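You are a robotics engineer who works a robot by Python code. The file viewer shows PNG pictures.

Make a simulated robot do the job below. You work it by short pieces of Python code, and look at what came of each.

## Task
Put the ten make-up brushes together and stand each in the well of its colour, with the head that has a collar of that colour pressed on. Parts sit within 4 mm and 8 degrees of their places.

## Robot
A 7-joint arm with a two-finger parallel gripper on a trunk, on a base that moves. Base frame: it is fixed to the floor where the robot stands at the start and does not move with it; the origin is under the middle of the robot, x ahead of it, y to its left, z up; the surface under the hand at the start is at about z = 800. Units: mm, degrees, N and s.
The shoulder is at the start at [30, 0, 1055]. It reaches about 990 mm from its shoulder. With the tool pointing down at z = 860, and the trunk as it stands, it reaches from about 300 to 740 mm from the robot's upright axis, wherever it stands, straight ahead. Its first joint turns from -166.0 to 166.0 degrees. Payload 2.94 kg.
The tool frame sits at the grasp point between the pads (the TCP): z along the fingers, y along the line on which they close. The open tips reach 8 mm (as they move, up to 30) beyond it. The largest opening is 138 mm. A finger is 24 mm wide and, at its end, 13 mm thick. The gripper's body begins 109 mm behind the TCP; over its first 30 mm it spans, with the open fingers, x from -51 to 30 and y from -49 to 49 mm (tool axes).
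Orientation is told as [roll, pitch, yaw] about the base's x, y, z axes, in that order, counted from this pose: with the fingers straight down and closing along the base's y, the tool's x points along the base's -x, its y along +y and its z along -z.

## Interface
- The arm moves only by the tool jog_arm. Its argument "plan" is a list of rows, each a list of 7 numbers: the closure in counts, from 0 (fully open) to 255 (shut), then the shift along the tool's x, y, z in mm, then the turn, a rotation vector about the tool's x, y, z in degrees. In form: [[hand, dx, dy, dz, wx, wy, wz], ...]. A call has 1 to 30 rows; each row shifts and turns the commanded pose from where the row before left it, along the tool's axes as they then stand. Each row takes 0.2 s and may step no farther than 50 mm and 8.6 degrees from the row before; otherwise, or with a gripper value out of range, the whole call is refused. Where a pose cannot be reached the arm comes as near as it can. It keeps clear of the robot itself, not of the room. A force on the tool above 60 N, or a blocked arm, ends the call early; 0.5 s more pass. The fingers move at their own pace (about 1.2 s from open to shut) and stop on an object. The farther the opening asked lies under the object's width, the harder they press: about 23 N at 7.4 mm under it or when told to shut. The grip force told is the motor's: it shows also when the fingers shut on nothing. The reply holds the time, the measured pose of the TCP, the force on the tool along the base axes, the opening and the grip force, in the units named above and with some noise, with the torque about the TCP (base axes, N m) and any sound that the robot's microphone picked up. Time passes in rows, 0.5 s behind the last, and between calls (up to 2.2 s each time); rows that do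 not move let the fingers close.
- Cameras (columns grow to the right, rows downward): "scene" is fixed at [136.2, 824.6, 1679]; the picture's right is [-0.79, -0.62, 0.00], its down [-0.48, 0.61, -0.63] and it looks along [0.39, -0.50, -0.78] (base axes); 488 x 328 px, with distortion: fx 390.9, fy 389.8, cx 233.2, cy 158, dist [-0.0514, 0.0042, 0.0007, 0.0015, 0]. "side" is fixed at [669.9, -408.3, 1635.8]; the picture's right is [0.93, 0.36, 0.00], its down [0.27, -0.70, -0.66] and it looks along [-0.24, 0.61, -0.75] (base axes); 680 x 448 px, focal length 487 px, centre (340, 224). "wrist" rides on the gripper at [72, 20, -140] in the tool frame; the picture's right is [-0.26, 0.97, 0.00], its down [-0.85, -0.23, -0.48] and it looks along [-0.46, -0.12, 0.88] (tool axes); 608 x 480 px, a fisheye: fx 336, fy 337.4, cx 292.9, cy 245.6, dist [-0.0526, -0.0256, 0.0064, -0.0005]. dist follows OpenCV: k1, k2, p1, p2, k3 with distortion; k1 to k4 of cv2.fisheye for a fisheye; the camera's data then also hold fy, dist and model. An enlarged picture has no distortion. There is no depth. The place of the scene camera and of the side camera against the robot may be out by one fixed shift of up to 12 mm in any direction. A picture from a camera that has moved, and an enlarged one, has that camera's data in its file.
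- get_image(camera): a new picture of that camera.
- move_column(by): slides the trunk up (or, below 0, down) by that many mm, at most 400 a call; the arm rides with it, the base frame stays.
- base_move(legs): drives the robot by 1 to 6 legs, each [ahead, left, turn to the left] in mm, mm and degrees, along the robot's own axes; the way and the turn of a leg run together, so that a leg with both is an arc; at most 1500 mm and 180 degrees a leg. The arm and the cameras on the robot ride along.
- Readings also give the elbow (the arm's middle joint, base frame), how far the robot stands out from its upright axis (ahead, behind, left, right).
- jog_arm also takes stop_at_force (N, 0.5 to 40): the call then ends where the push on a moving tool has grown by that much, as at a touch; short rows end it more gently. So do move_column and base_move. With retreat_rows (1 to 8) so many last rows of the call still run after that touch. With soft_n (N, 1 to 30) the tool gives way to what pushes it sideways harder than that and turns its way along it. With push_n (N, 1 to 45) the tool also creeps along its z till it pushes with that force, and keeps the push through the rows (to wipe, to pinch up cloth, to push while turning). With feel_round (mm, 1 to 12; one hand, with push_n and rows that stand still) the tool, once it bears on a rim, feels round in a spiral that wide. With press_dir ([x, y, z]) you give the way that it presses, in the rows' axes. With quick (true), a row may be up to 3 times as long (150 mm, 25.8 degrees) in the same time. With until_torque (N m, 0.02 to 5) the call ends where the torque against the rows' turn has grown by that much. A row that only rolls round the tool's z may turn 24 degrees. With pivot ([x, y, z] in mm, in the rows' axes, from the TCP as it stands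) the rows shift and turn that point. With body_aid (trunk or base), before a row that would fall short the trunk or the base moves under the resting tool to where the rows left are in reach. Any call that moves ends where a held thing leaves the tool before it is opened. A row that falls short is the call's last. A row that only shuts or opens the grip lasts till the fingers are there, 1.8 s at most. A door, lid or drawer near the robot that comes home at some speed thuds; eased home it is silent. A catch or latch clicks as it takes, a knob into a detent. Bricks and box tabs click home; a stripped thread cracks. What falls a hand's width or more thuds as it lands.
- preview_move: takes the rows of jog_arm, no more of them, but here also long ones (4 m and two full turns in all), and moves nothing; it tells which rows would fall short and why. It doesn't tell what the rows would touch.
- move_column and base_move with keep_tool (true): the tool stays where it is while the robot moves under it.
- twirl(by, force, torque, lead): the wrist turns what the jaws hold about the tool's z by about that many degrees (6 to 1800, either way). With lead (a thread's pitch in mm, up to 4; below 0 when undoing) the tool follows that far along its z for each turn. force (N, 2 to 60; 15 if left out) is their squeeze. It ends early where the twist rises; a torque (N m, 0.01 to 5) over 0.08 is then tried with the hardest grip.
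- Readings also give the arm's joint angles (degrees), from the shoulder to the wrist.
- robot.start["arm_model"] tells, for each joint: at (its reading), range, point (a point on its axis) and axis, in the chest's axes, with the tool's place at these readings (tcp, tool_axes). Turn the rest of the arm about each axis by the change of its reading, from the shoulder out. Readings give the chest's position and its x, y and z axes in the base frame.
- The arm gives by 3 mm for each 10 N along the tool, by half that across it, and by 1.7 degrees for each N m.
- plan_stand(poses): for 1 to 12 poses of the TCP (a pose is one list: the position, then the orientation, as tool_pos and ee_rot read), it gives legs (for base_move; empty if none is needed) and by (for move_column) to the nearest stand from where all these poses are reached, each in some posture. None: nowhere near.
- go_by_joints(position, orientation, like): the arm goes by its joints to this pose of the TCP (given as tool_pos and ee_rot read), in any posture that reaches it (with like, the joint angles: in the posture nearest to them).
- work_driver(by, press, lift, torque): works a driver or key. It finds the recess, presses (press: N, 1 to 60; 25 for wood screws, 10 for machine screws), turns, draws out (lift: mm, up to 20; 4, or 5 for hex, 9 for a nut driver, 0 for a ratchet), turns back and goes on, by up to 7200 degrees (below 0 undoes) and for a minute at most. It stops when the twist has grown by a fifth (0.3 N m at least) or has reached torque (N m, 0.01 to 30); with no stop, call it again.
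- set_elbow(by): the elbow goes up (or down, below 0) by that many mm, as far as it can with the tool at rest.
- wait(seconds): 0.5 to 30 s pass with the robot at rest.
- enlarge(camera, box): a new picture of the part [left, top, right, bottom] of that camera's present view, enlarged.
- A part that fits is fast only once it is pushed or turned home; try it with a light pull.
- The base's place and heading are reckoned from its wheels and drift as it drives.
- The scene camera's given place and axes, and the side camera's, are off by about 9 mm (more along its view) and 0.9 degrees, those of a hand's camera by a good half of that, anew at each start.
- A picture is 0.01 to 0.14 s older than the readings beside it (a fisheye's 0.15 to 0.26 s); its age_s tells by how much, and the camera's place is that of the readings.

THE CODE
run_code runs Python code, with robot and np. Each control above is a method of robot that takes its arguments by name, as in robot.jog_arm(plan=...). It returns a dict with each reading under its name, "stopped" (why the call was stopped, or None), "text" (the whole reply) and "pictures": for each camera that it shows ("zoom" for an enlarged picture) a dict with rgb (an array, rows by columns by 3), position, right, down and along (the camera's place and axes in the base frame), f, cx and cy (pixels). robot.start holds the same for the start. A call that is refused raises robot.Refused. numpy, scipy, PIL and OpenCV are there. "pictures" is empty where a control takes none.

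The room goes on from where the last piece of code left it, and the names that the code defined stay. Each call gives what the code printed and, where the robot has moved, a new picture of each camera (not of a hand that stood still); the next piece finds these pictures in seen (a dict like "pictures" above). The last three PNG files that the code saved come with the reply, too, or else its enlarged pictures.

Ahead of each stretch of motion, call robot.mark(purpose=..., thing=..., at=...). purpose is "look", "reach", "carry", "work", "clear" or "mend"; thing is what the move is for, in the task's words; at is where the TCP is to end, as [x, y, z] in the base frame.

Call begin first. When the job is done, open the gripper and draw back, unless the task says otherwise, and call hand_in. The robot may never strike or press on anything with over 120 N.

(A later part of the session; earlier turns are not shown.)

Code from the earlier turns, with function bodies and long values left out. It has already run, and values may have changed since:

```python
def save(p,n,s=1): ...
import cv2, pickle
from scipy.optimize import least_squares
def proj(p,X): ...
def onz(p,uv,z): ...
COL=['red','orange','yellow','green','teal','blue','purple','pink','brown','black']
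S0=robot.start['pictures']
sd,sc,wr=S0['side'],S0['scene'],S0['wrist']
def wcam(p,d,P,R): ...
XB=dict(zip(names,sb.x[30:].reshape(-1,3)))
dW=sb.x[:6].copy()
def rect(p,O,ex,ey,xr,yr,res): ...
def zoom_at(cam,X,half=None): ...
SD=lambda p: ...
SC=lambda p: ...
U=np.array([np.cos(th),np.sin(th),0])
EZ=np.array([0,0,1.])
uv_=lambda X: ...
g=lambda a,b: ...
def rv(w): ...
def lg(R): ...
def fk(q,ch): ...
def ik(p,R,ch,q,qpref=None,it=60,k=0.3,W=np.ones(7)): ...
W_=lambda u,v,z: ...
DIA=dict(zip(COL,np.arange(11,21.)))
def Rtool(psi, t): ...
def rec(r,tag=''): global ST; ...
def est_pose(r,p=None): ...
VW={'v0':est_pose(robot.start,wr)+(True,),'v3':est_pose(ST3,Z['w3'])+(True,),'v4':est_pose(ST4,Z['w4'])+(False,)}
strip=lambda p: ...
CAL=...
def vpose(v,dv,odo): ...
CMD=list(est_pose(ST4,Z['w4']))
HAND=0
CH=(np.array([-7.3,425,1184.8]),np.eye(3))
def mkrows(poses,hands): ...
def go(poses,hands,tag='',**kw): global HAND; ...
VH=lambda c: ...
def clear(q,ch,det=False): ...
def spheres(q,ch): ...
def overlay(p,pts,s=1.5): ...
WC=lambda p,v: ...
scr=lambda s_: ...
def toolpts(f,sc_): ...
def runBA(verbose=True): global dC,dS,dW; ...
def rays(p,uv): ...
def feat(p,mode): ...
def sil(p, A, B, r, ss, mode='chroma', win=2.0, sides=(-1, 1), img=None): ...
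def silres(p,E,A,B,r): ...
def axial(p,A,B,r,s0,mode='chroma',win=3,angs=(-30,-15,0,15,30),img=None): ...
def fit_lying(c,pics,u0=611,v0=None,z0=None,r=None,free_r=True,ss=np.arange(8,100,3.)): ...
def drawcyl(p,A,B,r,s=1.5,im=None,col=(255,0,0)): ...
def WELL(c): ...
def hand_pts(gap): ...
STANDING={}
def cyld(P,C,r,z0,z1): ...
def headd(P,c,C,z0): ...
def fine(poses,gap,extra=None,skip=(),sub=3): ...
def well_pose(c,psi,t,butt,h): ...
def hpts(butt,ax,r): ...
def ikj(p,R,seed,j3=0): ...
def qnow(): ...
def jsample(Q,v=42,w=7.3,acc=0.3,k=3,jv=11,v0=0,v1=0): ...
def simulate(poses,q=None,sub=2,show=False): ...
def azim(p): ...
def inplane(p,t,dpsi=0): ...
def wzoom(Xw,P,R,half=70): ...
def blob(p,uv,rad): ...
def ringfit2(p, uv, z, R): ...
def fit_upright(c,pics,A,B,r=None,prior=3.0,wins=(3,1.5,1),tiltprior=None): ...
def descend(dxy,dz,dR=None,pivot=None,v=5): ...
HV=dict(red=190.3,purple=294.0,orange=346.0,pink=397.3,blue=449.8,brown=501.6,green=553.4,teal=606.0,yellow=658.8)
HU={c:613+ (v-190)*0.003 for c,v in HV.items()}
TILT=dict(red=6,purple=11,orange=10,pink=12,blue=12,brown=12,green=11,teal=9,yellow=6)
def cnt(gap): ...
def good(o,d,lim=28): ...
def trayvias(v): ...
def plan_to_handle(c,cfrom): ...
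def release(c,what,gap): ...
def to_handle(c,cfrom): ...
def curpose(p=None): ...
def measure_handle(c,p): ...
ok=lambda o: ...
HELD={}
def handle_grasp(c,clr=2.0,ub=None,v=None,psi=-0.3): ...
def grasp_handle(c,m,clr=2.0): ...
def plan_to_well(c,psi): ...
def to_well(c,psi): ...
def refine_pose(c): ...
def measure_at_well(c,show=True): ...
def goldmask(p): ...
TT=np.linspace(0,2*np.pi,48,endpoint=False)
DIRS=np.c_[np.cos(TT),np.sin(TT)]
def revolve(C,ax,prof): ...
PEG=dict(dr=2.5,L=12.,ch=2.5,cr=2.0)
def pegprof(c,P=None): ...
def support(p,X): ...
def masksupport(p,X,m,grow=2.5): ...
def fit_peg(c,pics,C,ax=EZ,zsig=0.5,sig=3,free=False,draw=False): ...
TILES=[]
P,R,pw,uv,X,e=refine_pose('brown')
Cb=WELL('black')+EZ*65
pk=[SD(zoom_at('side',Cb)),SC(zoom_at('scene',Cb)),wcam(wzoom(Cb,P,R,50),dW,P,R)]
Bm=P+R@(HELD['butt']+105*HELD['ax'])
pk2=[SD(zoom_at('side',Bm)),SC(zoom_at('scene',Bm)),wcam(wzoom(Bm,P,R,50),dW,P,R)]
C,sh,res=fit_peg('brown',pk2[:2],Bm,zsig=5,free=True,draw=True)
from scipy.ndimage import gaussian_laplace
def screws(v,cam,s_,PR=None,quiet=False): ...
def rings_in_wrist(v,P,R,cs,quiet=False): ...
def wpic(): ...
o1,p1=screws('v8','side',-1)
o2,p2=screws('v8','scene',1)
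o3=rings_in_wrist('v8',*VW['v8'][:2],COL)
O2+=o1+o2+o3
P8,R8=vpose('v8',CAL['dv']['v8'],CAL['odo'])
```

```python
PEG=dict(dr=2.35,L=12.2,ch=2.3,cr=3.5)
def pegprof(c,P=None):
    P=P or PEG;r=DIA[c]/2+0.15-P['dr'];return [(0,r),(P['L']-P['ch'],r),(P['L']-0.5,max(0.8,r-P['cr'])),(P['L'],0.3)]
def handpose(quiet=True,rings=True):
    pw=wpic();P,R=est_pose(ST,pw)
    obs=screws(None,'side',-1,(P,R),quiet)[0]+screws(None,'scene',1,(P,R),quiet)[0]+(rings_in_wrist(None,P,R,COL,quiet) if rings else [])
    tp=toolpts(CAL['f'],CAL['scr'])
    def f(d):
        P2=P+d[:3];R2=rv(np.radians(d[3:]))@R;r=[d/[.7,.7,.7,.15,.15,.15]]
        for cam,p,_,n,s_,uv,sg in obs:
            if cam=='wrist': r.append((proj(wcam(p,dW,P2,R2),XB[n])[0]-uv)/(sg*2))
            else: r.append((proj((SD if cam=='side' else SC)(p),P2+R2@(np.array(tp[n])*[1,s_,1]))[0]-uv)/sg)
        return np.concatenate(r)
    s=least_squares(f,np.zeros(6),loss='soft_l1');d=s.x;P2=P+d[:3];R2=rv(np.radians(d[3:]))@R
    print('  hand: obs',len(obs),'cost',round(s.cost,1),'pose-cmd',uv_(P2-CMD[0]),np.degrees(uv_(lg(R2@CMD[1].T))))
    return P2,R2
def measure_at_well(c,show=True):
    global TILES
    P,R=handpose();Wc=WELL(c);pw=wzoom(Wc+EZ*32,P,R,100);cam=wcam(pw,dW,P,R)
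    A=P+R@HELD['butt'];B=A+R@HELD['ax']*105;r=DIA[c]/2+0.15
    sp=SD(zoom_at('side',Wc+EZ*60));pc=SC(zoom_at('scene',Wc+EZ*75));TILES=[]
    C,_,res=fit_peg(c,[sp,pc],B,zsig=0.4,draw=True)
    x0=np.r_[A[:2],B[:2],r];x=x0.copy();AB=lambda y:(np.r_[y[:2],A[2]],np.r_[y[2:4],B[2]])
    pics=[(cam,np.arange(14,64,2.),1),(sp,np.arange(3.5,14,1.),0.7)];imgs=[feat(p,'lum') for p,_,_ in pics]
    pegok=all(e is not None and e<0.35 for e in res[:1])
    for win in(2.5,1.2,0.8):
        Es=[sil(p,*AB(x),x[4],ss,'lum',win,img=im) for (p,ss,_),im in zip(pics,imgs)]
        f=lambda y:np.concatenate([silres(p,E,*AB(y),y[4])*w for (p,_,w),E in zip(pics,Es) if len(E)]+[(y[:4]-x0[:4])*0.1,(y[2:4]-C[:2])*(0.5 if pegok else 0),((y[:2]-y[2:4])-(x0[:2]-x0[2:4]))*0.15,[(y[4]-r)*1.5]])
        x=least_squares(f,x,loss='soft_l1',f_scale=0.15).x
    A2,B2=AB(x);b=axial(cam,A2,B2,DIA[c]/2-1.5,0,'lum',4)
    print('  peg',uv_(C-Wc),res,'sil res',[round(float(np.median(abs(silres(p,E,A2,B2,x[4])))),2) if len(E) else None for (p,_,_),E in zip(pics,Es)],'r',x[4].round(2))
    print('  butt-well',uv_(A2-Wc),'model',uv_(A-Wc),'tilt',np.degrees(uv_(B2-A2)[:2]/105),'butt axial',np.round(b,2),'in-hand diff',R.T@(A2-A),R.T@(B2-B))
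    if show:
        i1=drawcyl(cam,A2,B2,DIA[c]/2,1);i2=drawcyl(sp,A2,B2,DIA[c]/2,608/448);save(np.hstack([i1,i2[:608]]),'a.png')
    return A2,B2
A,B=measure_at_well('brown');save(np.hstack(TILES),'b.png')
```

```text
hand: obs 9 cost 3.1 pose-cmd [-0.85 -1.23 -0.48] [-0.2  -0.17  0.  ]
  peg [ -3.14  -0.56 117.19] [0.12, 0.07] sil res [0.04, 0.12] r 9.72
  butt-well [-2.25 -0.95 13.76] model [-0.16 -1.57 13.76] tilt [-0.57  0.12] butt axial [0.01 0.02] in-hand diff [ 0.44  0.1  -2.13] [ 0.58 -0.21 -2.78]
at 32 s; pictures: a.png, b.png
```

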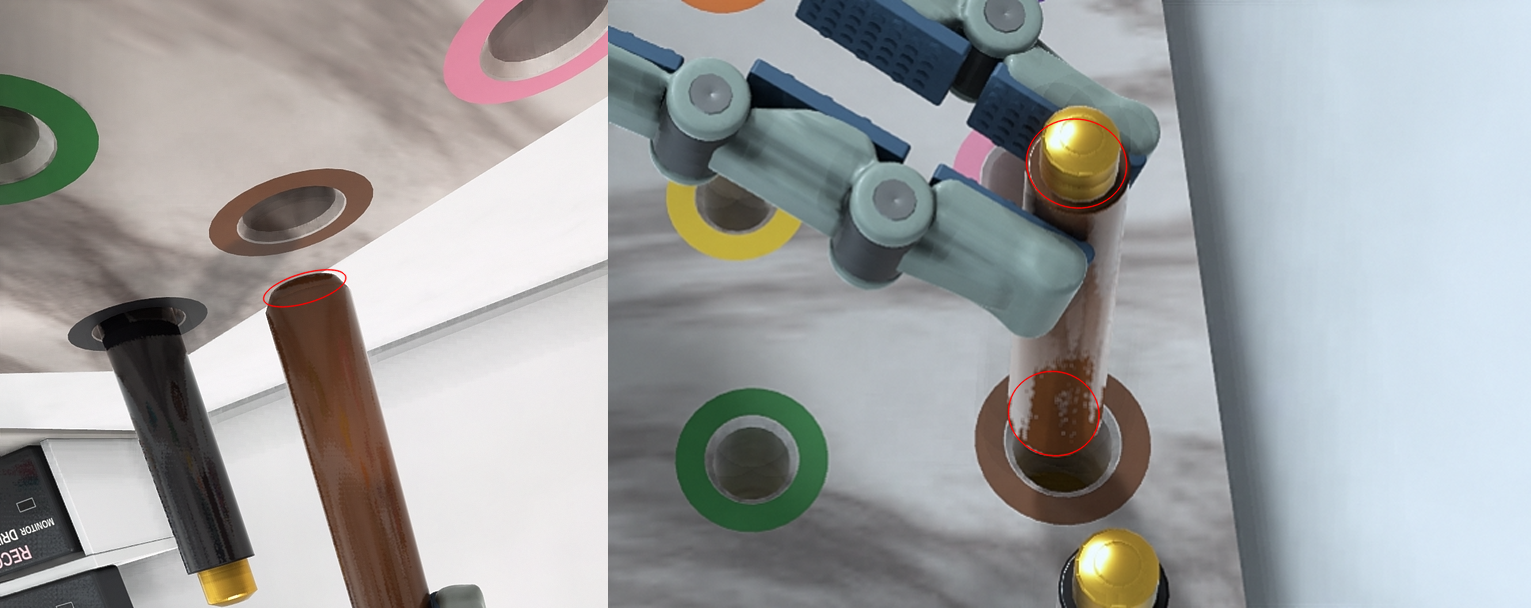

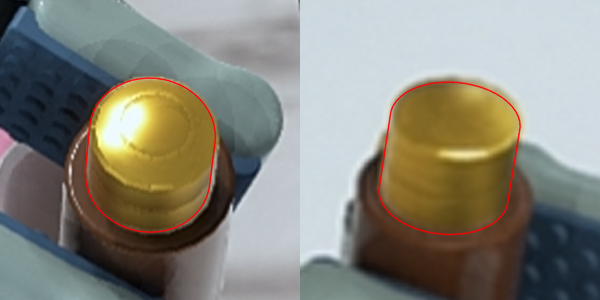

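```python
def insert(c,A,B,depth=41.5):
    Wc=WELL(c);mid=A+(B-A)*0.12;d=(Wc-mid)*[1,1,0]
    ax=(B-A)/np.linalg.norm(B-A);dR=rv(np.cross(ax,EZ)*0.7)
    h=A[2]-Wc[2];ps=descend(d,h+depth,dR,mid);dd=fine(ps,DIA[c]+.5)
    assert np.linalg.norm(d)<6 and min(dd.values())>4
    z0=ST['tool_pos'][2];r=go(ps,255,'insert '+c,stop_at_force=5)
    print('  depth about',round(z0-r['tool_pos'][2]-h,1),'cmd depth',depth);return r
r=insert('brown',A,B);print(r['text'])
```

```text
fine {}
insert brown | t 35.5 stop stopped in row 12: the force on the tool changed by as much as was asked; the commanded pose now lies on the row's line, as far along as the tool got uvz [ 546.98 -108.57  899.4 ] rot [-0.8, -78.1, -6.3] F [0.2, -0.6, 0.9] gap 20.1 grip 23.1 q [61.4, 71.1, 4.6, 87.9, -59.1, -62.6, 15.8]
   meas-cmd uvz [  1.35  -0.33 -49.47] rot [-0.18 -0.06 -0.18] chest [-6.7, 423.8, 1184.5]
  depth about 36.1 cmd depth 41.5
time_s: 35.5
tool_pos: [556.2, -40.2, 899.4]
ee_rot: [-0.8, -78.1, -6.3]
wrist_force: [0.2, -0.6, 0.9]
moment: [-0.01, -0.03, -0.01]
finger_gap: 20.1
grip_force: 23.1
joint angles: [61.4, 71.1, 4.6, 87.9, -59.1, -62.6, 15.8]
elbow: [192.3, 116.3, 1267.8]
joints allow a turn about the tool's z of: [170.0, -250.0]
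trunk travel left (down, up): [-405.0, 49.0]
robot x, y, heading: [-8.2, 426.5, 0.0]
stands out: [598.0, 283.0, 283.0, 498.0]
chest position: [-6.7, 423.8, 1184.5]
chest axes: [[1.0, -0.0008, 0.0], [0.0008, 1.0, 0.0], [0.0, 0.0, 1.0]]
stopped in row 12: the force on the tool changed by as much as was asked; the commanded pose now lies on the row's line, as far along as the tool got
at 35 s; pictures: scene, wrist, side
```

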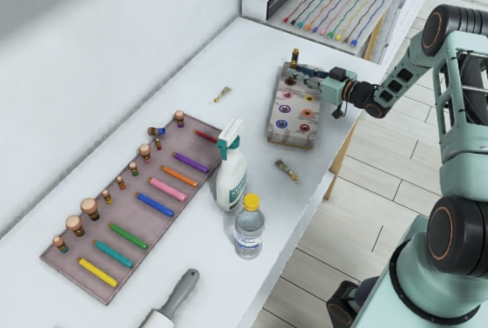

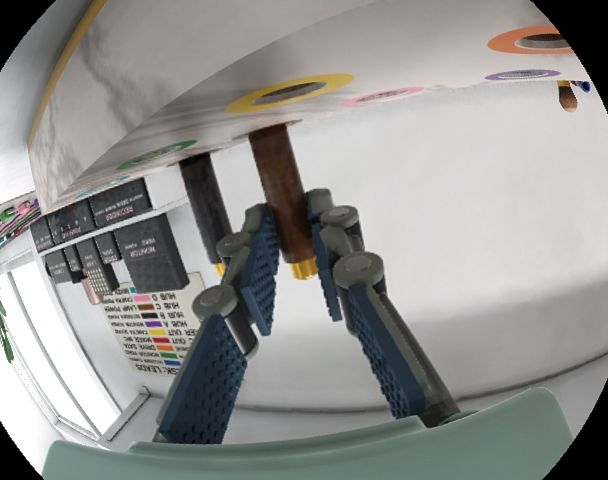

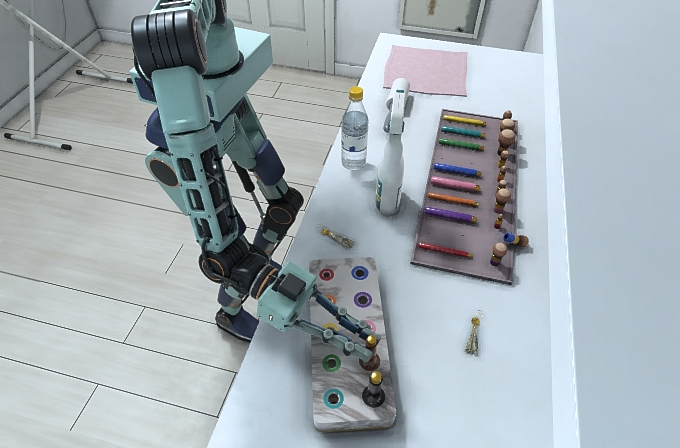

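```python
CMD[:]=[np.r_[ (CMD[0]+(WELL('brown')-(A+(B-A)*0.12)))[:2],899.3], rv(np.cross((B-A)/np.linalg.norm(B-A),EZ)*0.7)@CMD[1]]
print(uv_(CMD[0]))
def go(poses,hands,tag='',**kw):
    global HAND
    rows=mkrows(poses,hands);z0=np.array(ST['tool_pos'])-CMD[0];r=robot.jog_arm(plan=rows,**kw);rec(r,tag)
    if r['stopped'] is None: CMD[:]=poses[-1];HAND=rows[-1][0]
    else:
        pp=[tuple(CMD)]+list(poses);P=np.array(r['tool_pos']);best=None
        for i,((p1,R1),(p2,R2)) in enumerate(zip(pp,pp[1:])):
            d=p2-p1;t=np.clip((P-p1)@d/max(d@d,1e-9),0,1);e=np.linalg.norm(p1+t*d-P)
            if best is None or e<best[0]:best=(e,p1+t*d,rv(t*lg(R2@R1.T))@R1,i)
        CMD[:]=best[1:3];HAND=rows[best[3]][0]
    P,R=est_pose(r)
    extra=[l for l in r['text'].split('\n') if any(w in l for w in('sound','heard','click','thud','crack'))]
    print('   meas-cmd uvz',uv_(P-CMD[0]),'rot',np.degrees(uv_(lg(R@CMD[1].T))),'M',r['moment'],*extra)
    return r
FLOOR=806.4
def measure_handle(c,p):
    P,R=curpose(p);cam=wcam(p,dW,P,R);r=DIA[c]/2;z=FLOOR+0.3+r;u0=HU[c]
    x=np.array([HV[c],HV[c],r]);AB=lambda y:(W_(u0,y[0],z),W_(u0+105,y[1],z));img=feat(cam,'chroma')
    for win in(3,1.5,1):
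        E=sil(cam,*AB(x),x[2],np.arange(8,100,2.),win=win,img=img)
        s=least_squares(lambda y:silres(cam,E,*AB(y),y[2]),x,loss='cauchy',f_scale=0.1);x=s.x
    A,B=AB(x);sh=axial(cam,A,B,x[2],105,img=img,win=4);bt=axial(cam,A,B,x[2]-1.6,0,img=img,win=4)
    off=uv_(P-CMD[0]);ok=np.median(abs(s.fun))<0.2 and abs(x[2]-r)<0.6 and ((sh[1]<0.4 and abs(sh[0]-105)<3) or (bt[1]<0.5 and abs(bt[0])<3))
    print('  handle',c,'v',x[:2],'r',x[2].round(2),'res',np.median(abs(s.fun)).round(2),'shoulder',np.round(sh,2),'butt',np.round(bt,2),'pose-cmd',off,'ok',ok)
    du=sh[0]-105 if sh[1]<0.4 and abs(sh[0]-105)<3 else bt[0]
    return dict(ub=u0+du-off[0],v=x[0]+(x[1]-x[0])*85.5/105-off[1],psi=np.degrees((x[1]-x[0])/105),ok=ok)
def next_handle(cprev,c):
    r=release(cprev,'handle',DIA[cprev]+12);STANDING[cprev]='bare';assert r['finger_gap']>DIA[cprev]+8
    to_handle(c,cprev);p=robot.enlarge(camera='wrist',box=[170,40,400,300])['pictures']['zoom'];save(p,'b.png');return measure_handle(c,p)
m=next_handle('brown','pink')
if m['ok']:
    grasp_handle('pink',m,1.5);to_well('pink',-15);A,B=measure_at_well('pink')
```

```text
[ 548.   -107.32  899.3 ]
release brown | t 36.0 stop None uvz [ 547.65 -108.85  897.2 ] rot [1.0, -77.8, -8.0] F [0.5, 0.0, -0.2] gap 31.6 grip 0.1 q [61.3, 71.0, 4.5, 87.9, -59.3, -62.3, 16.4]
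   meas-cmd uvz [-0.35 -1.54 -2.1 ] rot [ 0.17 -0.26 -0.12] M [-0.01, -0.01, 0.02]
  sim {'spray': 50, 'water': 166, 'wall': 112, 'shelf': 58} err 0.0 end [-8. 74. -8. 42.  7. 77. -4.] j3 -8.0 13.0
  fine {'w_black': 22.5, 'w_brown': 3.4}
pre pink | t 40.8 stop None uvz [704.91 396.19 869.8 ] rot [-0.1, 11.9, 6.7] F [0.7, 1.0, -0.2] gap 31.6 grip 0.0 q [-7.3, 73.5, -5.8, 41.9, 5.3, 76.7, -3.5]
   meas-cmd uvz [ 0.7  -1.08 -1.85] rot [-0.1  -0.1  -0.07] M [0.03, -0.05, -0.02]
  handle pink v [397.55 396.64] r 9.49 res 0.06 shoulder [105.16   0.05] butt [0.9  0.18] pose-cmd [-0.1  -0.65 -1.12] ok True
grasp pink | t 42.7 stop None uvz [704.67 396.63 836.4 ] rot [0.0, 11.8, 6.7] F [0.0, -0.5, -1.2] gap 18.7 grip 22.5 q [-7.2, 77.0, -5.7, 40.1, 5.4, 74.8, -3.3]
   meas-cmd uvz [ 0.3  -0.79 -2.75] rot [-0.   -0.2   0.11] M [-0.03, -0.03, -0.03]
  sim {'spray': 48, 'water': 148, 'wall': 112, 'shelf': 59} err 0.0 end [ 67.  61.  12. 107. -56. -62.   5.] j3 -6.0 17.0
  fine {'block': 14.0, 'table': 9.0, 'tray': 4.0}
carry pink | t 47.3 stop None uvz [526.28 -49.76 948.1 ] rot [-0.7, -78.1, -7.4] F [0.1, -0.6, -1.0] gap 18.7 grip 23.0 q [68.1, 60.9, 13.2, 106.7, -56.4, -61.2, 4.2]
   meas-cmd uvz [ 0.04 -1.06 -0.61] rot [-0.17 -0.06 -0.18] M [0.02, -0.01, -0.01]
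  hand: obs 12 cost 4.7 pose-cmd [-0.63 -0.72 -1.78] [-0.27 -0.23 -0.05]
  peg [ -2.51  -0.19 117.54] [0.29, 0.29] sil res [0.03, 0.22] r 9.26
  butt-well [-2.65 -0.63 12.34] model [-0.27 -1.17 12.34] tilt [0.06 0.18] butt axial [1.15 0.01] in-hand diff [ 0.49 -0.09 -2.38] [ 0.38 -0.12 -1.83]
at 47 s; pictures: scene, wrist, side, b.png, a.png
```

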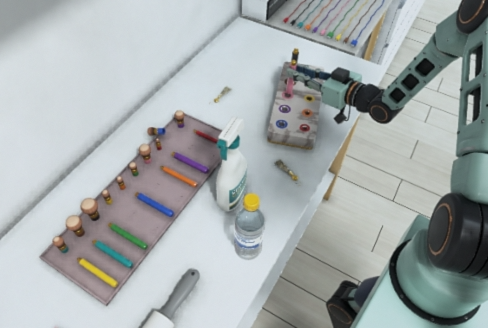

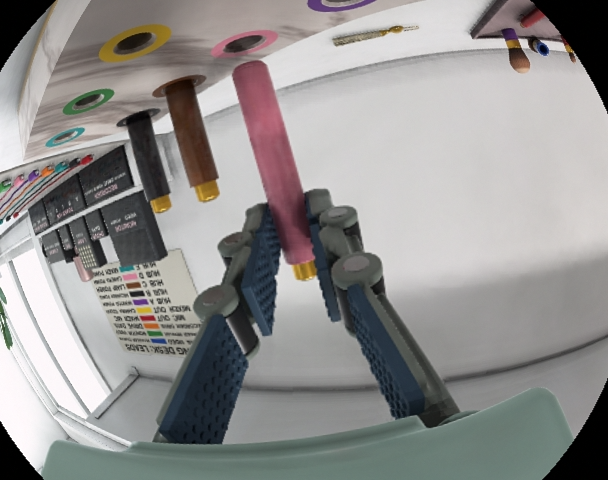

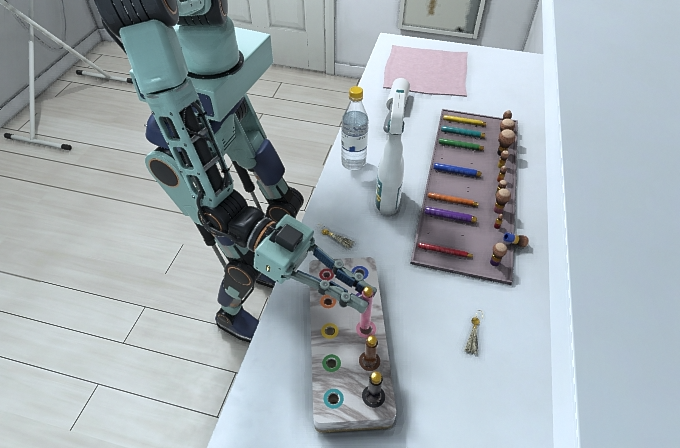

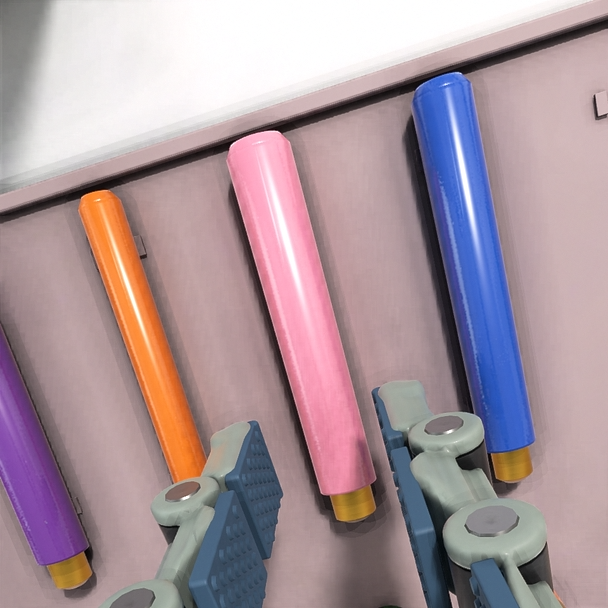

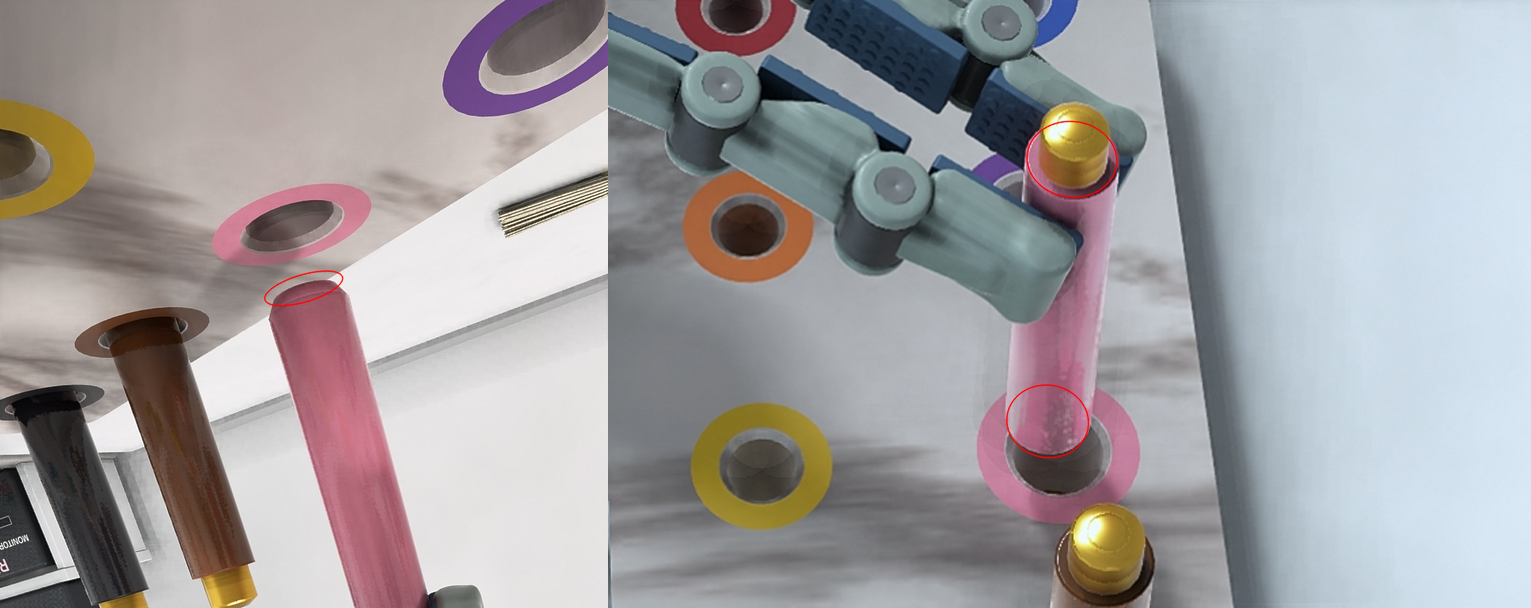

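```python
CMD[0]=CMD[0]+W_(-0.2,-0.9,-1.7);FLOOR=806.6
def insert(c,A,B,depth=36.8):
    Wc=WELL(c);mid=A+(B-A)*0.12;d=(Wc-mid)*[1,1,0]
    ax=(B-A)/np.linalg.norm(B-A);dR=rv(np.cross(ax,EZ)*0.6)
    h=A[2]-Wc[2];ps=descend(d,h+depth,dR,mid);dd=fine(ps,DIA[c]+.5)
    assert np.linalg.norm(d)<5 and min(dd.values())>4
    r=go(ps,255,'insert '+c,stop_at_force=6)
    return r
def cycle(cprev,c,psi,clr=1.0):
    m=next_handle(cprev,c)
    if not m['ok']: return None
    grasp_handle(c,m,clr);to_well(c,psi);return measure_at_well(c)
r=insert('pink',A+EZ*0.8,B+EZ*0.8)
if r['stopped'] is None: A,B=cycle('pink','purple',-16)
```

```text
fine {}
insert pink | t 49.8 stop None uvz [528.92 -48.78 897.5 ] rot [-0.8, -78.1, -7.3] F [-0.3, -0.7, 0.2] gap 18.7 grip 23.2 q [67.2, 68.4, 12.3, 102.2, -56.1, -63.1, 1.6]
   meas-cmd uvz [0.3  0.37 0.43] rot [-0.29 -0.02 -0.18] M [0.0, -0.05, -0.01]
release pink | t 50.4 stop None uvz [528.91 -48.88 897.4 ] rot [-0.8, -78.1, -7.3] F [-0.2, -0.4, 0.4] gap 30.3 grip 0.1 q [67.2, 68.3, 12.3, 102.1, -56.1, -63.1, 1.6]
   meas-cmd uvz [0.28 0.27 0.33] rot [-0.29 -0.02 -0.18] M [-0.02, 0.0, -0.03]
  sim {'spray': 59, 'water': 161, 'wall': 117, 'shelf': 62} err 0.0 end [ -2.  76. -17.  38.  15.  78. -15.] j3 -17.0 22.0
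  fine {'w_brown': 22.8, 'w_pink': 4.6}
pre purple | t 55.3 stop None uvz [703.14 292.82 871.5 ] rot [0.0, 10.9, 6.7] F [0.0, 0.0, -0.4] gap 31.1 grip 0.1 q [-2.0, 75.4, -16.3, 38.6, 14.0, 78.0, -14.7]
   meas-cmd uvz [-0.41 -1.15 -0.25] rot [-0.   -0.1  -0.09] M [0.02, -0.05, 0.05]
  handle purple v [292.95 292.41] r 8.46 res 0.03 shoulder [105.63   0.06] butt [0.57 0.04] pose-cmd [-0.22 -0.38  0.13] ok True
grasp purple | t 57.2 stop None uvz [704.23 293.49 840.  ] rot [0.0, 10.9, 6.7] F [-0.7, -0.2, 0.8] gap 18.2 grip 22.6 q [-1.4, 79.4, -15.8, 35.8, 14.1, 76.7, -14.4]
   meas-cmd uvz [0.03 0.63 1.25] rot [-0.  -0.1 -0.1] M [0.04, 0.0, 0.02]
  sim {'spray': 50, 'water': 142, 'wall': 117, 'shelf': 64} err 0.0 end [ 76.  61.  22. 119. -53. -63. -10.] j3 -16.0 28.0
  fine {'block': 14.0, 'table': 9.1, 'tray': 4.1}
Traceback (most recent call last):
  File "code54", line 15, in <module>
    if r['stopped'] is None: A,B=cycle('pink','purple',-16)
                                 ~~~~~^^^^^^^^^^^^^^^^^^^^^
  File "code54", line 13, in cycle
    grasp_handle(c,m,clr);to_well(c,psi);return measure_at_well(c)
                          ~~~~~~~^^^^^^^
  File "code47", line 22, in to_well
    assert good(o,d) and len(ps)<=30 and min(v for k,v in d.items() if k not in('tray','table'))>6,'path'
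           ^^^^^^^^^^^^^^^^^^^^^^^^^^^^^^^^^^^^^^^^^^^^^^^^^^^^^^^^^^^^^^^^^^^^^^^^^^^^^^^^^^^^^^^
AssertionError: path
at 57 s; pictures: scene, wrist, side, b.png
```

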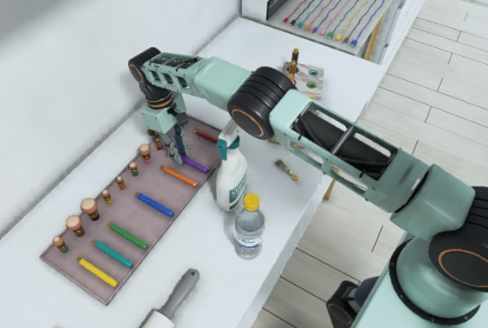

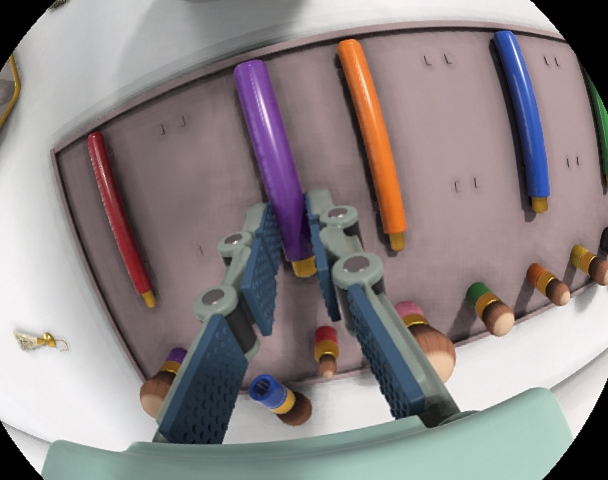

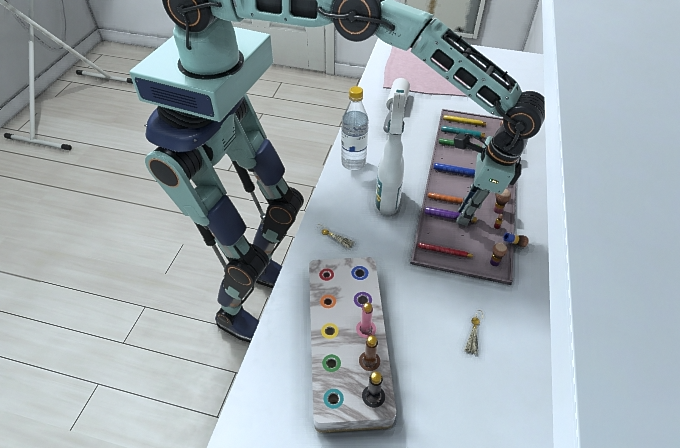

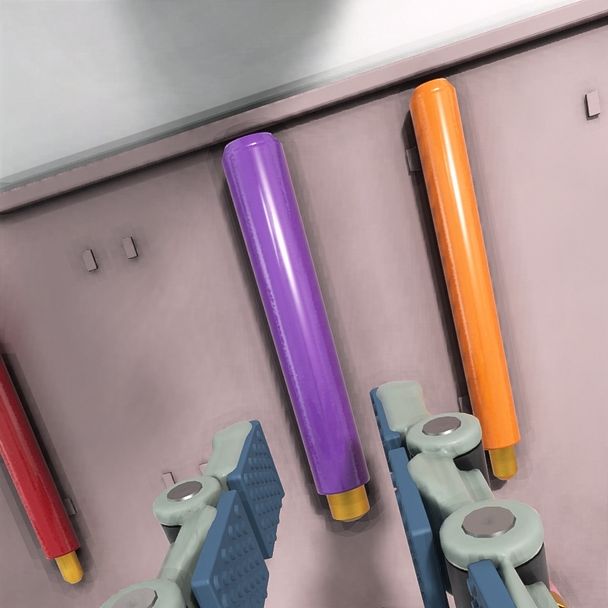

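```python
def trace(poses,q):
    qq=np.array(q,float);pp=[fk(qq,CH)[:2]]+list(poses);tr=[]
    for (p1,R1),(p2,R2) in zip(pp,pp[1:]):
        for t in(.5,1): qq,e=ik(p1*(1-t)+p2*t,rv(t*lg(R2@R1.T))@R1,CH,qq,it=12)
        tr.append(qq)
    return np.array(tr)
def tune(make,j3end=0,cands=(-12,-8,-4,0,4,8,12)):
    best=None;qa=qnow()
    for dp in cands:
        try: ps,qq=make(dp)
        except AssertionError as e: continue
        tr=trace(ps,qa);cost=abs(tr[-1,2]-j3end)+0.5*abs(tr[:,2]).max()+0.1*abs(dp)+0.3*abs(np.diff(tr,axis=0)).max()+0.2*abs(tr[-1,4]-qq[-1,4])+(100 if len(ps)>30 else 0)
        if best is None or cost<best[0]:best=(cost,dp,ps)
    print('  tuned',best[1],'rows',len(best[2]));return best[2]
def plan_to_well(c,psi,dp=0):
    t=TILT[c];pre,Rw=well_pose(c,psi,t,HELD['butt'],14);qa=qnow();p0,R0_=CMD;Wf=WELL(c)
    pre=pre+W_(0.8,0.3,0)
    qe=ikj(pre,Rw,[59,75,0,90,-55,-70,15]);near=np.clip((uv_(Wf)[1]+120)/180,0,1)
    Q=[qa,ikj(p0+EZ*60,Rtool(-0.3,87+t),qa,qa[2]*.7)]+trayvias(HV[c])[::-1]+[inplane(W_(720,min(175,HV[c]-40),975),68,6+dp/2),inplane(W_((uv_(Wf)[0]+740)/2,(uv_(Wf)[1]+130)/2,1020),24+10*near,dp),inplane(Wf+EZ*185-U*12,t-3+6*near,12+dp/2),ikj(pre+EZ*45,Rw,qe),qe]
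    return jsample(Q)
def to_well(c,psi):
    ps=tune(lambda dp:plan_to_well(c,psi,dp));o=simulate(ps);d=fine(ps,DIA[c]+.5,hpts(HELD['butt'],HELD['ax'],DIA[c]/2))
    assert good(o,d) and len(ps)<=30 and min(v for k,v in d.items() if k not in('tray','table'))>6,'path'
    robot.mark(purpose='carry',thing=c+' handle',at=(ps[-1][0]-EZ*51).round().tolist())
    return go(ps,255,'carry '+c)
def plan_to_handle(c,cfrom,dp=0):
    pg,Rg,zc=handle_grasp(c);pre=pg+EZ*32;qa=qnow();p0,R0_=CMD;Wf=WELL(cfrom);near=np.clip((uv_(Wf)[1]+120)/180,0,1)
    h=R0_[:,2]*[1,1,0];h/=np.linalg.norm(h)
    qp=ikj(pre,Rg,[0,75,0,45,0,75,0])
    Q=[qa,ikj(p0+EZ*70-h*8,R0_,qa,qa[2]),inplane(Wf+EZ*165-U*15,6+8*near,14+dp/2),inplane(W_((uv_(Wf)[0]+740)/2,(uv_(Wf)[1]+130)/2,1005),22+10*near,dp),inplane(W_(720,min(175,HV[c]-40),970),68,6+dp/2)]+trayvias(HV[c])+[ikj(pre+EZ*40,Rtool(-0.35,88+TILT[c]),qp),qp]
    return jsample(Q)
def to_handle(c,cfrom):
    ps=tune(lambda dp:plan_to_handle(c,cfrom,dp));o=simulate(ps);d=fine(ps,ST['finger_gap'])
    assert good(o,d) and len(ps)<=30 and min(d.values())>1.5,'path'
    robot.mark(purpose='reach',thing=c+' handle',at=handle_grasp(c)[0].round().tolist())
    n=len(ps);return go(ps,[HAND]*5+[cnt(DIA[c]+12.5)]*(n-5),'pre '+c)
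to_well('purple',-18);A,B=measure_at_well('purple')
```

```text
tuned -12 rows 22
  sim {'spray': 42, 'water': 143, 'wall': 117, 'shelf': 63} err 0.0 end [ 60.  58.   6. 120. -45. -74.  -2.] j3 -17.0 13.0
  fine {'block': 14.0, 'table': 9.1, 'tray': 4.1, 'w_pink': 21.1}
carry purple | t 62.1 stop None uvz [508.46  11.91 948.8 ] rot [0.4, -79.1, -11.3] F [0.5, -0.2, -0.3] gap 18.2 grip 22.9 q [59.1, 57.8, 5.4, 120.2, -45.1, -74.3, -1.6]
   meas-cmd uvz [0.03 0.06 0.53] rot [ 0.04 -0.12  0.  ] M [-0.01, -0.01, 0.0]
  hand: obs 12 cost 6.0 pose-cmd [-0.97  1.02 -1.07] [0.26 0.05 0.17]
  peg [  0.74   0.63 118.76] [0.11, 0.21] sil res [0.03, 0.13] r 8.82
  butt-well [ 0.67  1.23 12.88] model [-0.24  1.79 12.88] tilt [ 0.07 -0.27] butt axial [0.09 0.02] in-hand diff [-0.2  -0.25  1.01] [-0.21 -0.27  1.04]
at 62 s; pictures: scene, wrist, side, a.png
```

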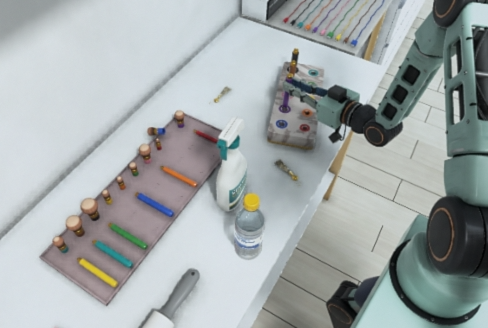

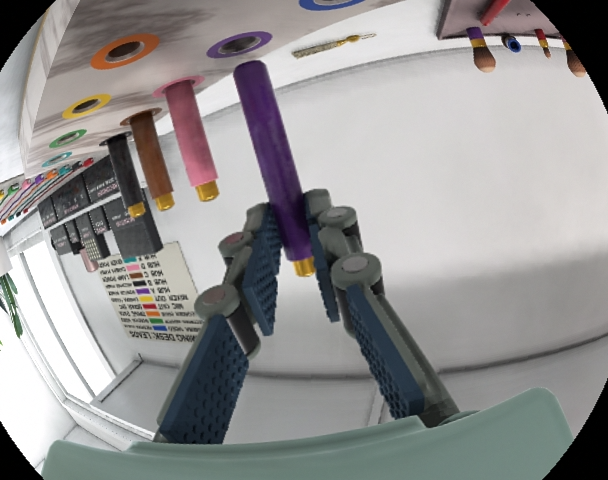

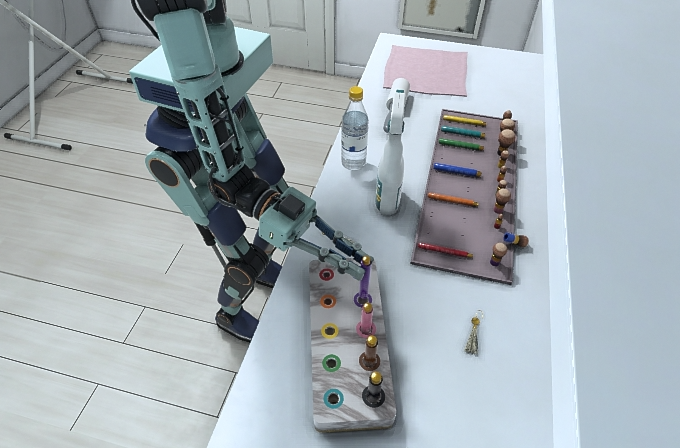

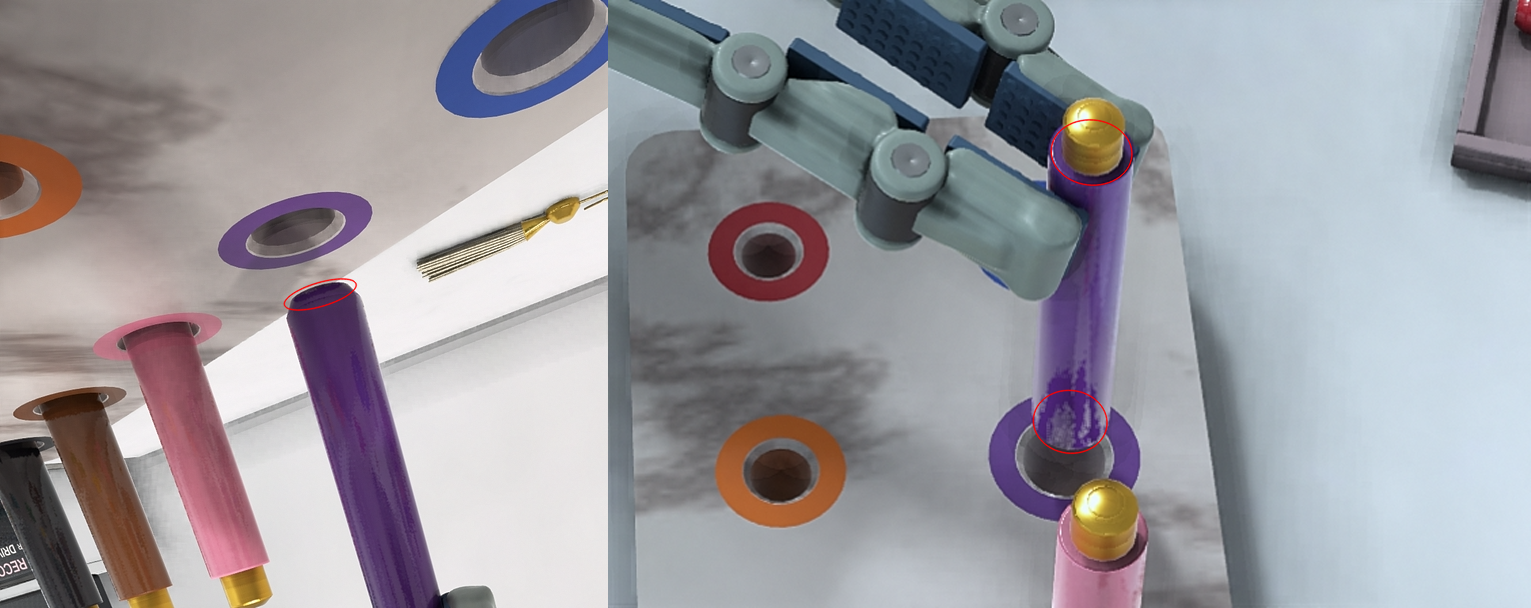

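```python
FLOOR=806.0
def tune(make,j3end=0,cands=(-16,-12,-8,-4,0,4,8)):
    best=None;qa=qnow()
    for dp in cands:
        try: ps,qq=make(dp)
        except AssertionError as e: continue
        tr=trace(ps,qa);cost=abs(tr[-1,2]-j3end)+0.5*abs(tr[:,2]).max()+0.1*abs(dp)+0.3*abs(np.diff(tr,axis=0)).max()+0.2*abs(tr[-1,4]-qq[-1,4])+(100 if len(ps)>30 else 0)
        if best is None or cost<best[0]:best=(cost,dp,ps)
    print('  tuned',best[1],'rows',len(best[2]));return best[2]
r=insert('purple',A,B)
if r['stopped'] is None: A,B=cycle('purple','blue',-18)
```

```text
fine {}
insert purple | t 64.6 stop None uvz [506.89  11.4  898.3 ] rot [0.3, -79.0, -11.3] F [-0.6, 0.2, -0.9] gap 18.2 grip 23.0 q [59.5, 65.9, 5.5, 115.4, -45.4, -76.2, -4.4]
   meas-cmd uvz [-0.8   0.5  -0.25] rot [ 0.22  0.02 -0.1 ] M [0.02, -0.01, -0.04]
release purple | t 65.1 stop None uvz [506.97  11.29 898.3 ] rot [0.4, -79.0, -11.3] F [-0.6, -0.1, -0.9] gap 28.8 grip 0.0 q [59.5, 65.9, 5.5, 115.3, -45.4, -76.2, -4.4]
   meas-cmd uvz [-0.72  0.38 -0.25] rot [0.23 0.02 0.  ] M [0.01, 0.0, 0.02]
  tuned 4 rows 22
  sim {'spray': 44, 'water': 165, 'wall': 111, 'shelf': 54} err 0.0 end [-10.  74.  -0.  41.   1.  77.   3.] j3 -1.0 11.0
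  fine {'w_purple': 2.9}
pre blue | t 69.9 stop None uvz [703.52 449.78 872.8 ] rot [-0.1, 11.8, 6.6] F [0.5, -0.2, -0.3] gap 28.8 grip 0.1 q [-9.5, 73.1, 0.6, 42.0, 0.1, 76.7, 3.0]
   meas-cmd uvz [-1.06  0.    1.55] rot [-0.1  -0.2  -0.17] M [0.0, 0.0, -0.01]
  handle blue v [449.98 449.41] r 7.91 res 0.02 shoulder [104.63   0.06] butt [0.37 0.06] pose-cmd [-0.62 -0.21  0.46] ok True
grasp blue | t 71.9 stop None uvz [704.93 449.   838.5 ] rot [-0.1, 11.8, 6.6] F [-0.7, 0.2, -0.4] gap 17.3 grip 22.8 q [-9.5, 77.1, 0.6, 39.5, 0.0, 75.2, 2.9]
   meas-cmd uvz [ 0.31 -0.7   0.25] rot [-0.1  -0.2  -0.16] M [-0.03, -0.03, 0.01]
  tuned -4 rows 22
  sim {'spray': 38, 'water': 147, 'wall': 112, 'shelf': 54} err 0.0 end [ 50.  56.  -2. 131. -40. -84.  -3.] j3 -2.0 3.0
  fine {'block': 14.0, 'table': 8.6, 'tray': 3.6, 'w_purple': 23.6}
carry blue | t 76.8 stop None uvz [488.35  71.35 949.7 ] rot [0.3, -78.1, -11.5] F [0.1, 0.0, 0.2] gap 16.6 grip 23.6 q [49.7, 56.3, -1.7, 131.0, -38.9, -84.7, -3.5]
   meas-cmd uvz [-0.44  0.2   0.88] rot [ 0.03 -0.11 -0.3 ] M [-0.01, 0.02, 0.01]
  hand: obs 12 cost 2.7 pose-cmd [-1.02  0.93 -0.51] [ 0.04 -0.25 -0.23]
  peg [ -0.33   0.31 119.24] [0.07, 0.34] sil res [0.04, 0.14] r 8.24
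  butt-well [-0.56  1.78 13.58] model [ 0.14  1.21 13.58] tilt [ 0.14 -0.59] butt axial [0.97 0.03] in-hand diff [ 0.17  0.33 -0.83] [-0.03 -0.4   0.13]
at 77 s; pictures: scene, wrist, side, b.png, a.png
```

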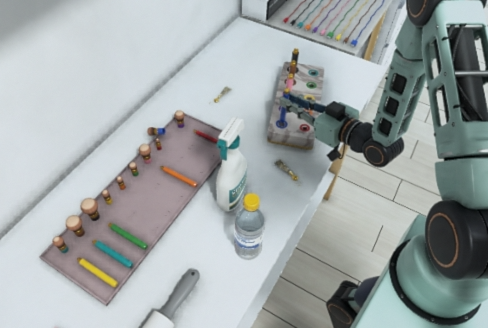

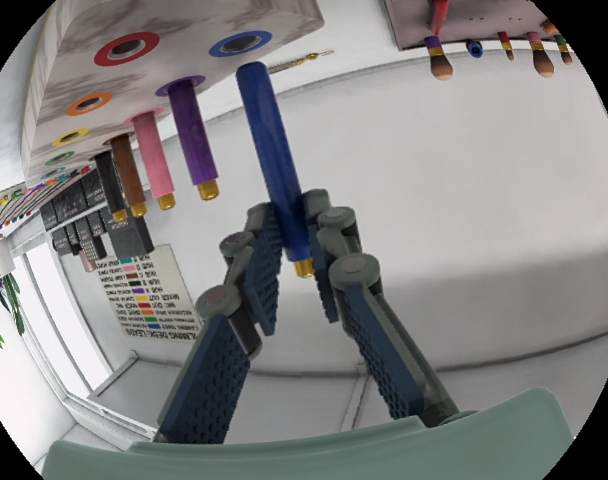

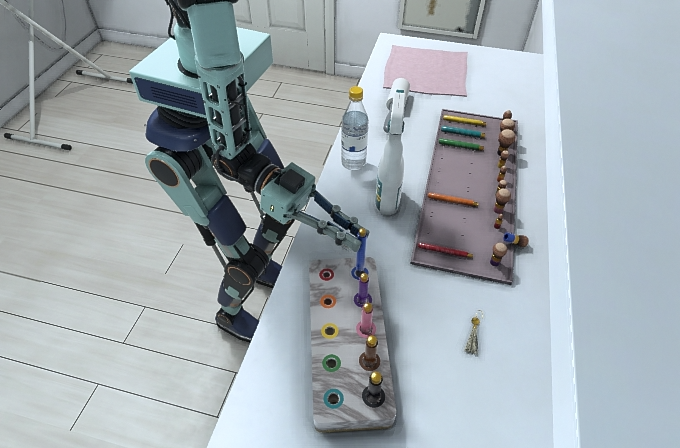

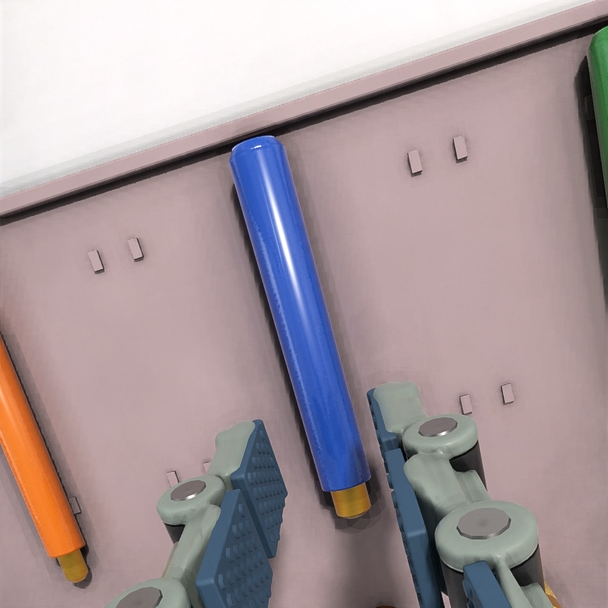

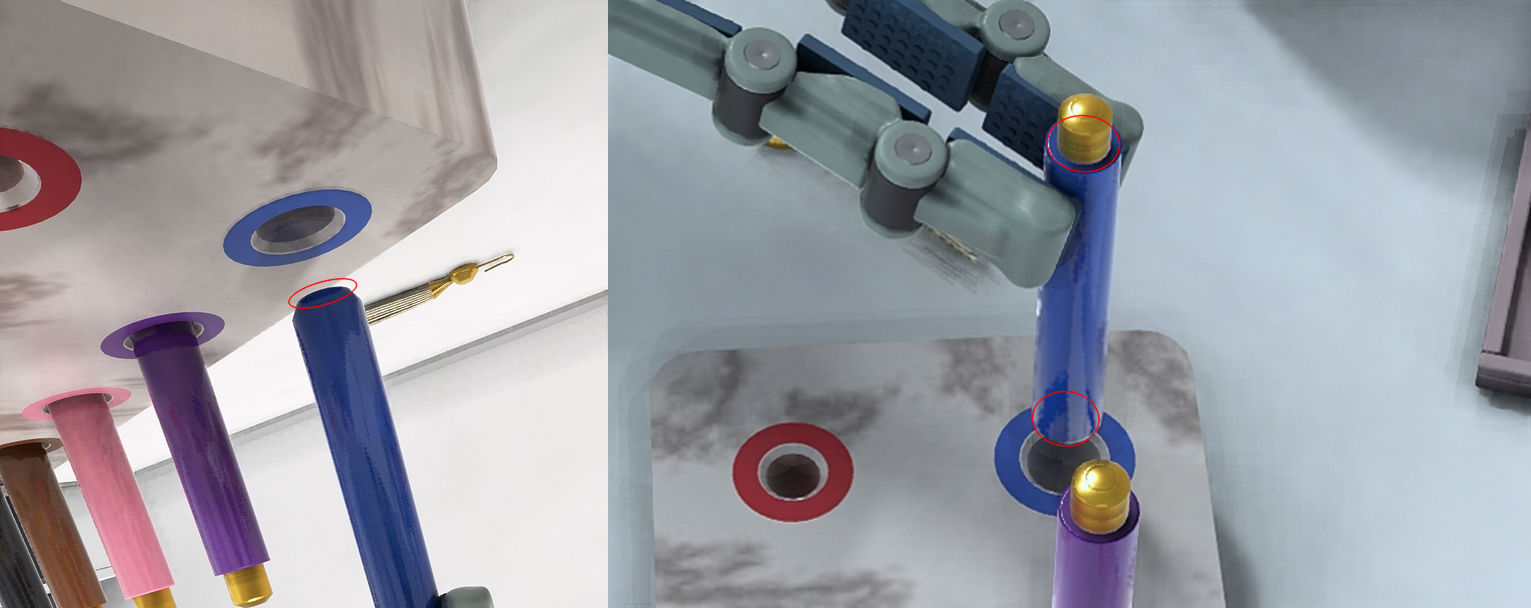

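```python
r=insert('blue',A+EZ*0.8,B+EZ*0.8)
if r['stopped'] is None: A,B=cycle('blue','teal',-20)
```

```text
fine {}
insert blue | t 79.3 stop None uvz [488.42  68.72 898.7 ] rot [0.0, -78.1, -11.3] F [-0.3, -0.4, 1.8] gap 16.6 grip 23.0 q [49.8, 65.4, -1.4, 125.4, -38.5, -87.4, -5.8]
   meas-cmd uvz [-0.79 -1.25  1.13] rot [ 0.32 -0.01 -0.39] M [-0.01, -0.03, -0.03]
release blue | t 79.9 stop None uvz [489.67  69.07 896.7 ] rot [-0.1, -78.3, -10.8] F [-0.6, 0.2, 1.1] gap 28.9 grip 0.8 q [49.9, 65.6, -1.7, 124.9, -39.3, -87.3, -5.5]
   meas-cmd uvz [ 0.47 -0.91 -0.87] rot [ 0.24 -0.2   0.01] M [0.02, -0.02, -0.01]
  tuned -4 rows 26
  sim {'spray': 39, 'water': 166, 'wall': 126, 'shelf': 50} err 0.0 end [-23.  77.  -1.  35.   4.  77.  15.] j3 -3.0 4.0
  fine {'w_blue': 3.1}
pre teal | t 85.5 stop None uvz [703.7  605.95 870.1 ] rot [0.3, 8.9, 6.6] F [-0.6, 0.4, 0.2] gap 28.9 grip 0.1 q [-22.7, 76.9, -0.2, 34.2, 2.8, 77.5, 15.2]
   meas-cmd uvz [-0.02 -0.03 -0.82] rot [ 0.3  -0.1  -0.24] M [-0.01, 0.0, -0.02]
  handle teal v [605.8  605.39] r 7.3 res 0.03 shoulder [105.82   0.06] butt [1.48 0.02] pose-cmd [ 0.27  0.03 -0.1 ] ok True
grasp teal | t 87.6 stop None uvz [706.02 605.16 836.8 ] rot [0.3, 8.9, 6.6] F [0.1, -0.6, -0.2] gap 16.3 grip 22.9 q [-22.6, 80.9, -0.1, 31.5, 2.8, 76.2, 15.0]
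   meas-cmd uvz [ 1.91 -0.26 -1.12] rot [ 0.3  -0.1  -0.32] M [0.0, 0.0, -0.04]
  tuned -4 rows 29
  sim {'spray': 49, 'water': 147, 'wall': 126, 'shelf': 50} err 0.0 end [ 65.  69.   2.  84. -59. -64.  23.] j3 -2.0 6.0
  fine {'block': 14.0, 'table': 8.6, 'tray': 3.6, 'h_brown': 22.7, 'h_black': 24.1, 'w_black': 14.0, 'w_brown': 21.9}
carry teal | t 93.9 stop None uvz [ 501.85 -184.58  947.5 ] rot [-0.7, -81.1, -12.3] F [-0.7, -0.1, 0.0] gap 16.3 grip 22.8 q [64.6, 68.8, 0.9, 83.8, -58.5, -64.5, 22.8]
   meas-cmd uvz [-0.39  0.16 -0.05] rot [-0.14 -0.06 -0.08] M [0.0, 0.01, -0.02]
  hand: obs 9 cost 2.4 pose-cmd [-1.28  0.52 -1.82] [-0.14 -0.04  0.  ]
  peg [ -0.87   1.24 117.68] [0.18, 0.07] sil res [0.04, 0.24] r 7.87
  butt-well [-0.72  0.09 12.22] model [-0.42  0.6  12.22] tilt [-0.16  0.51] butt axial [0.42 0.02] in-hand diff [ 0.02 -0.59 -0.11] [ 0.08 -0.02 -0.54]
at 94 s; pictures: scene, wrist, side, b.png, a.png
```

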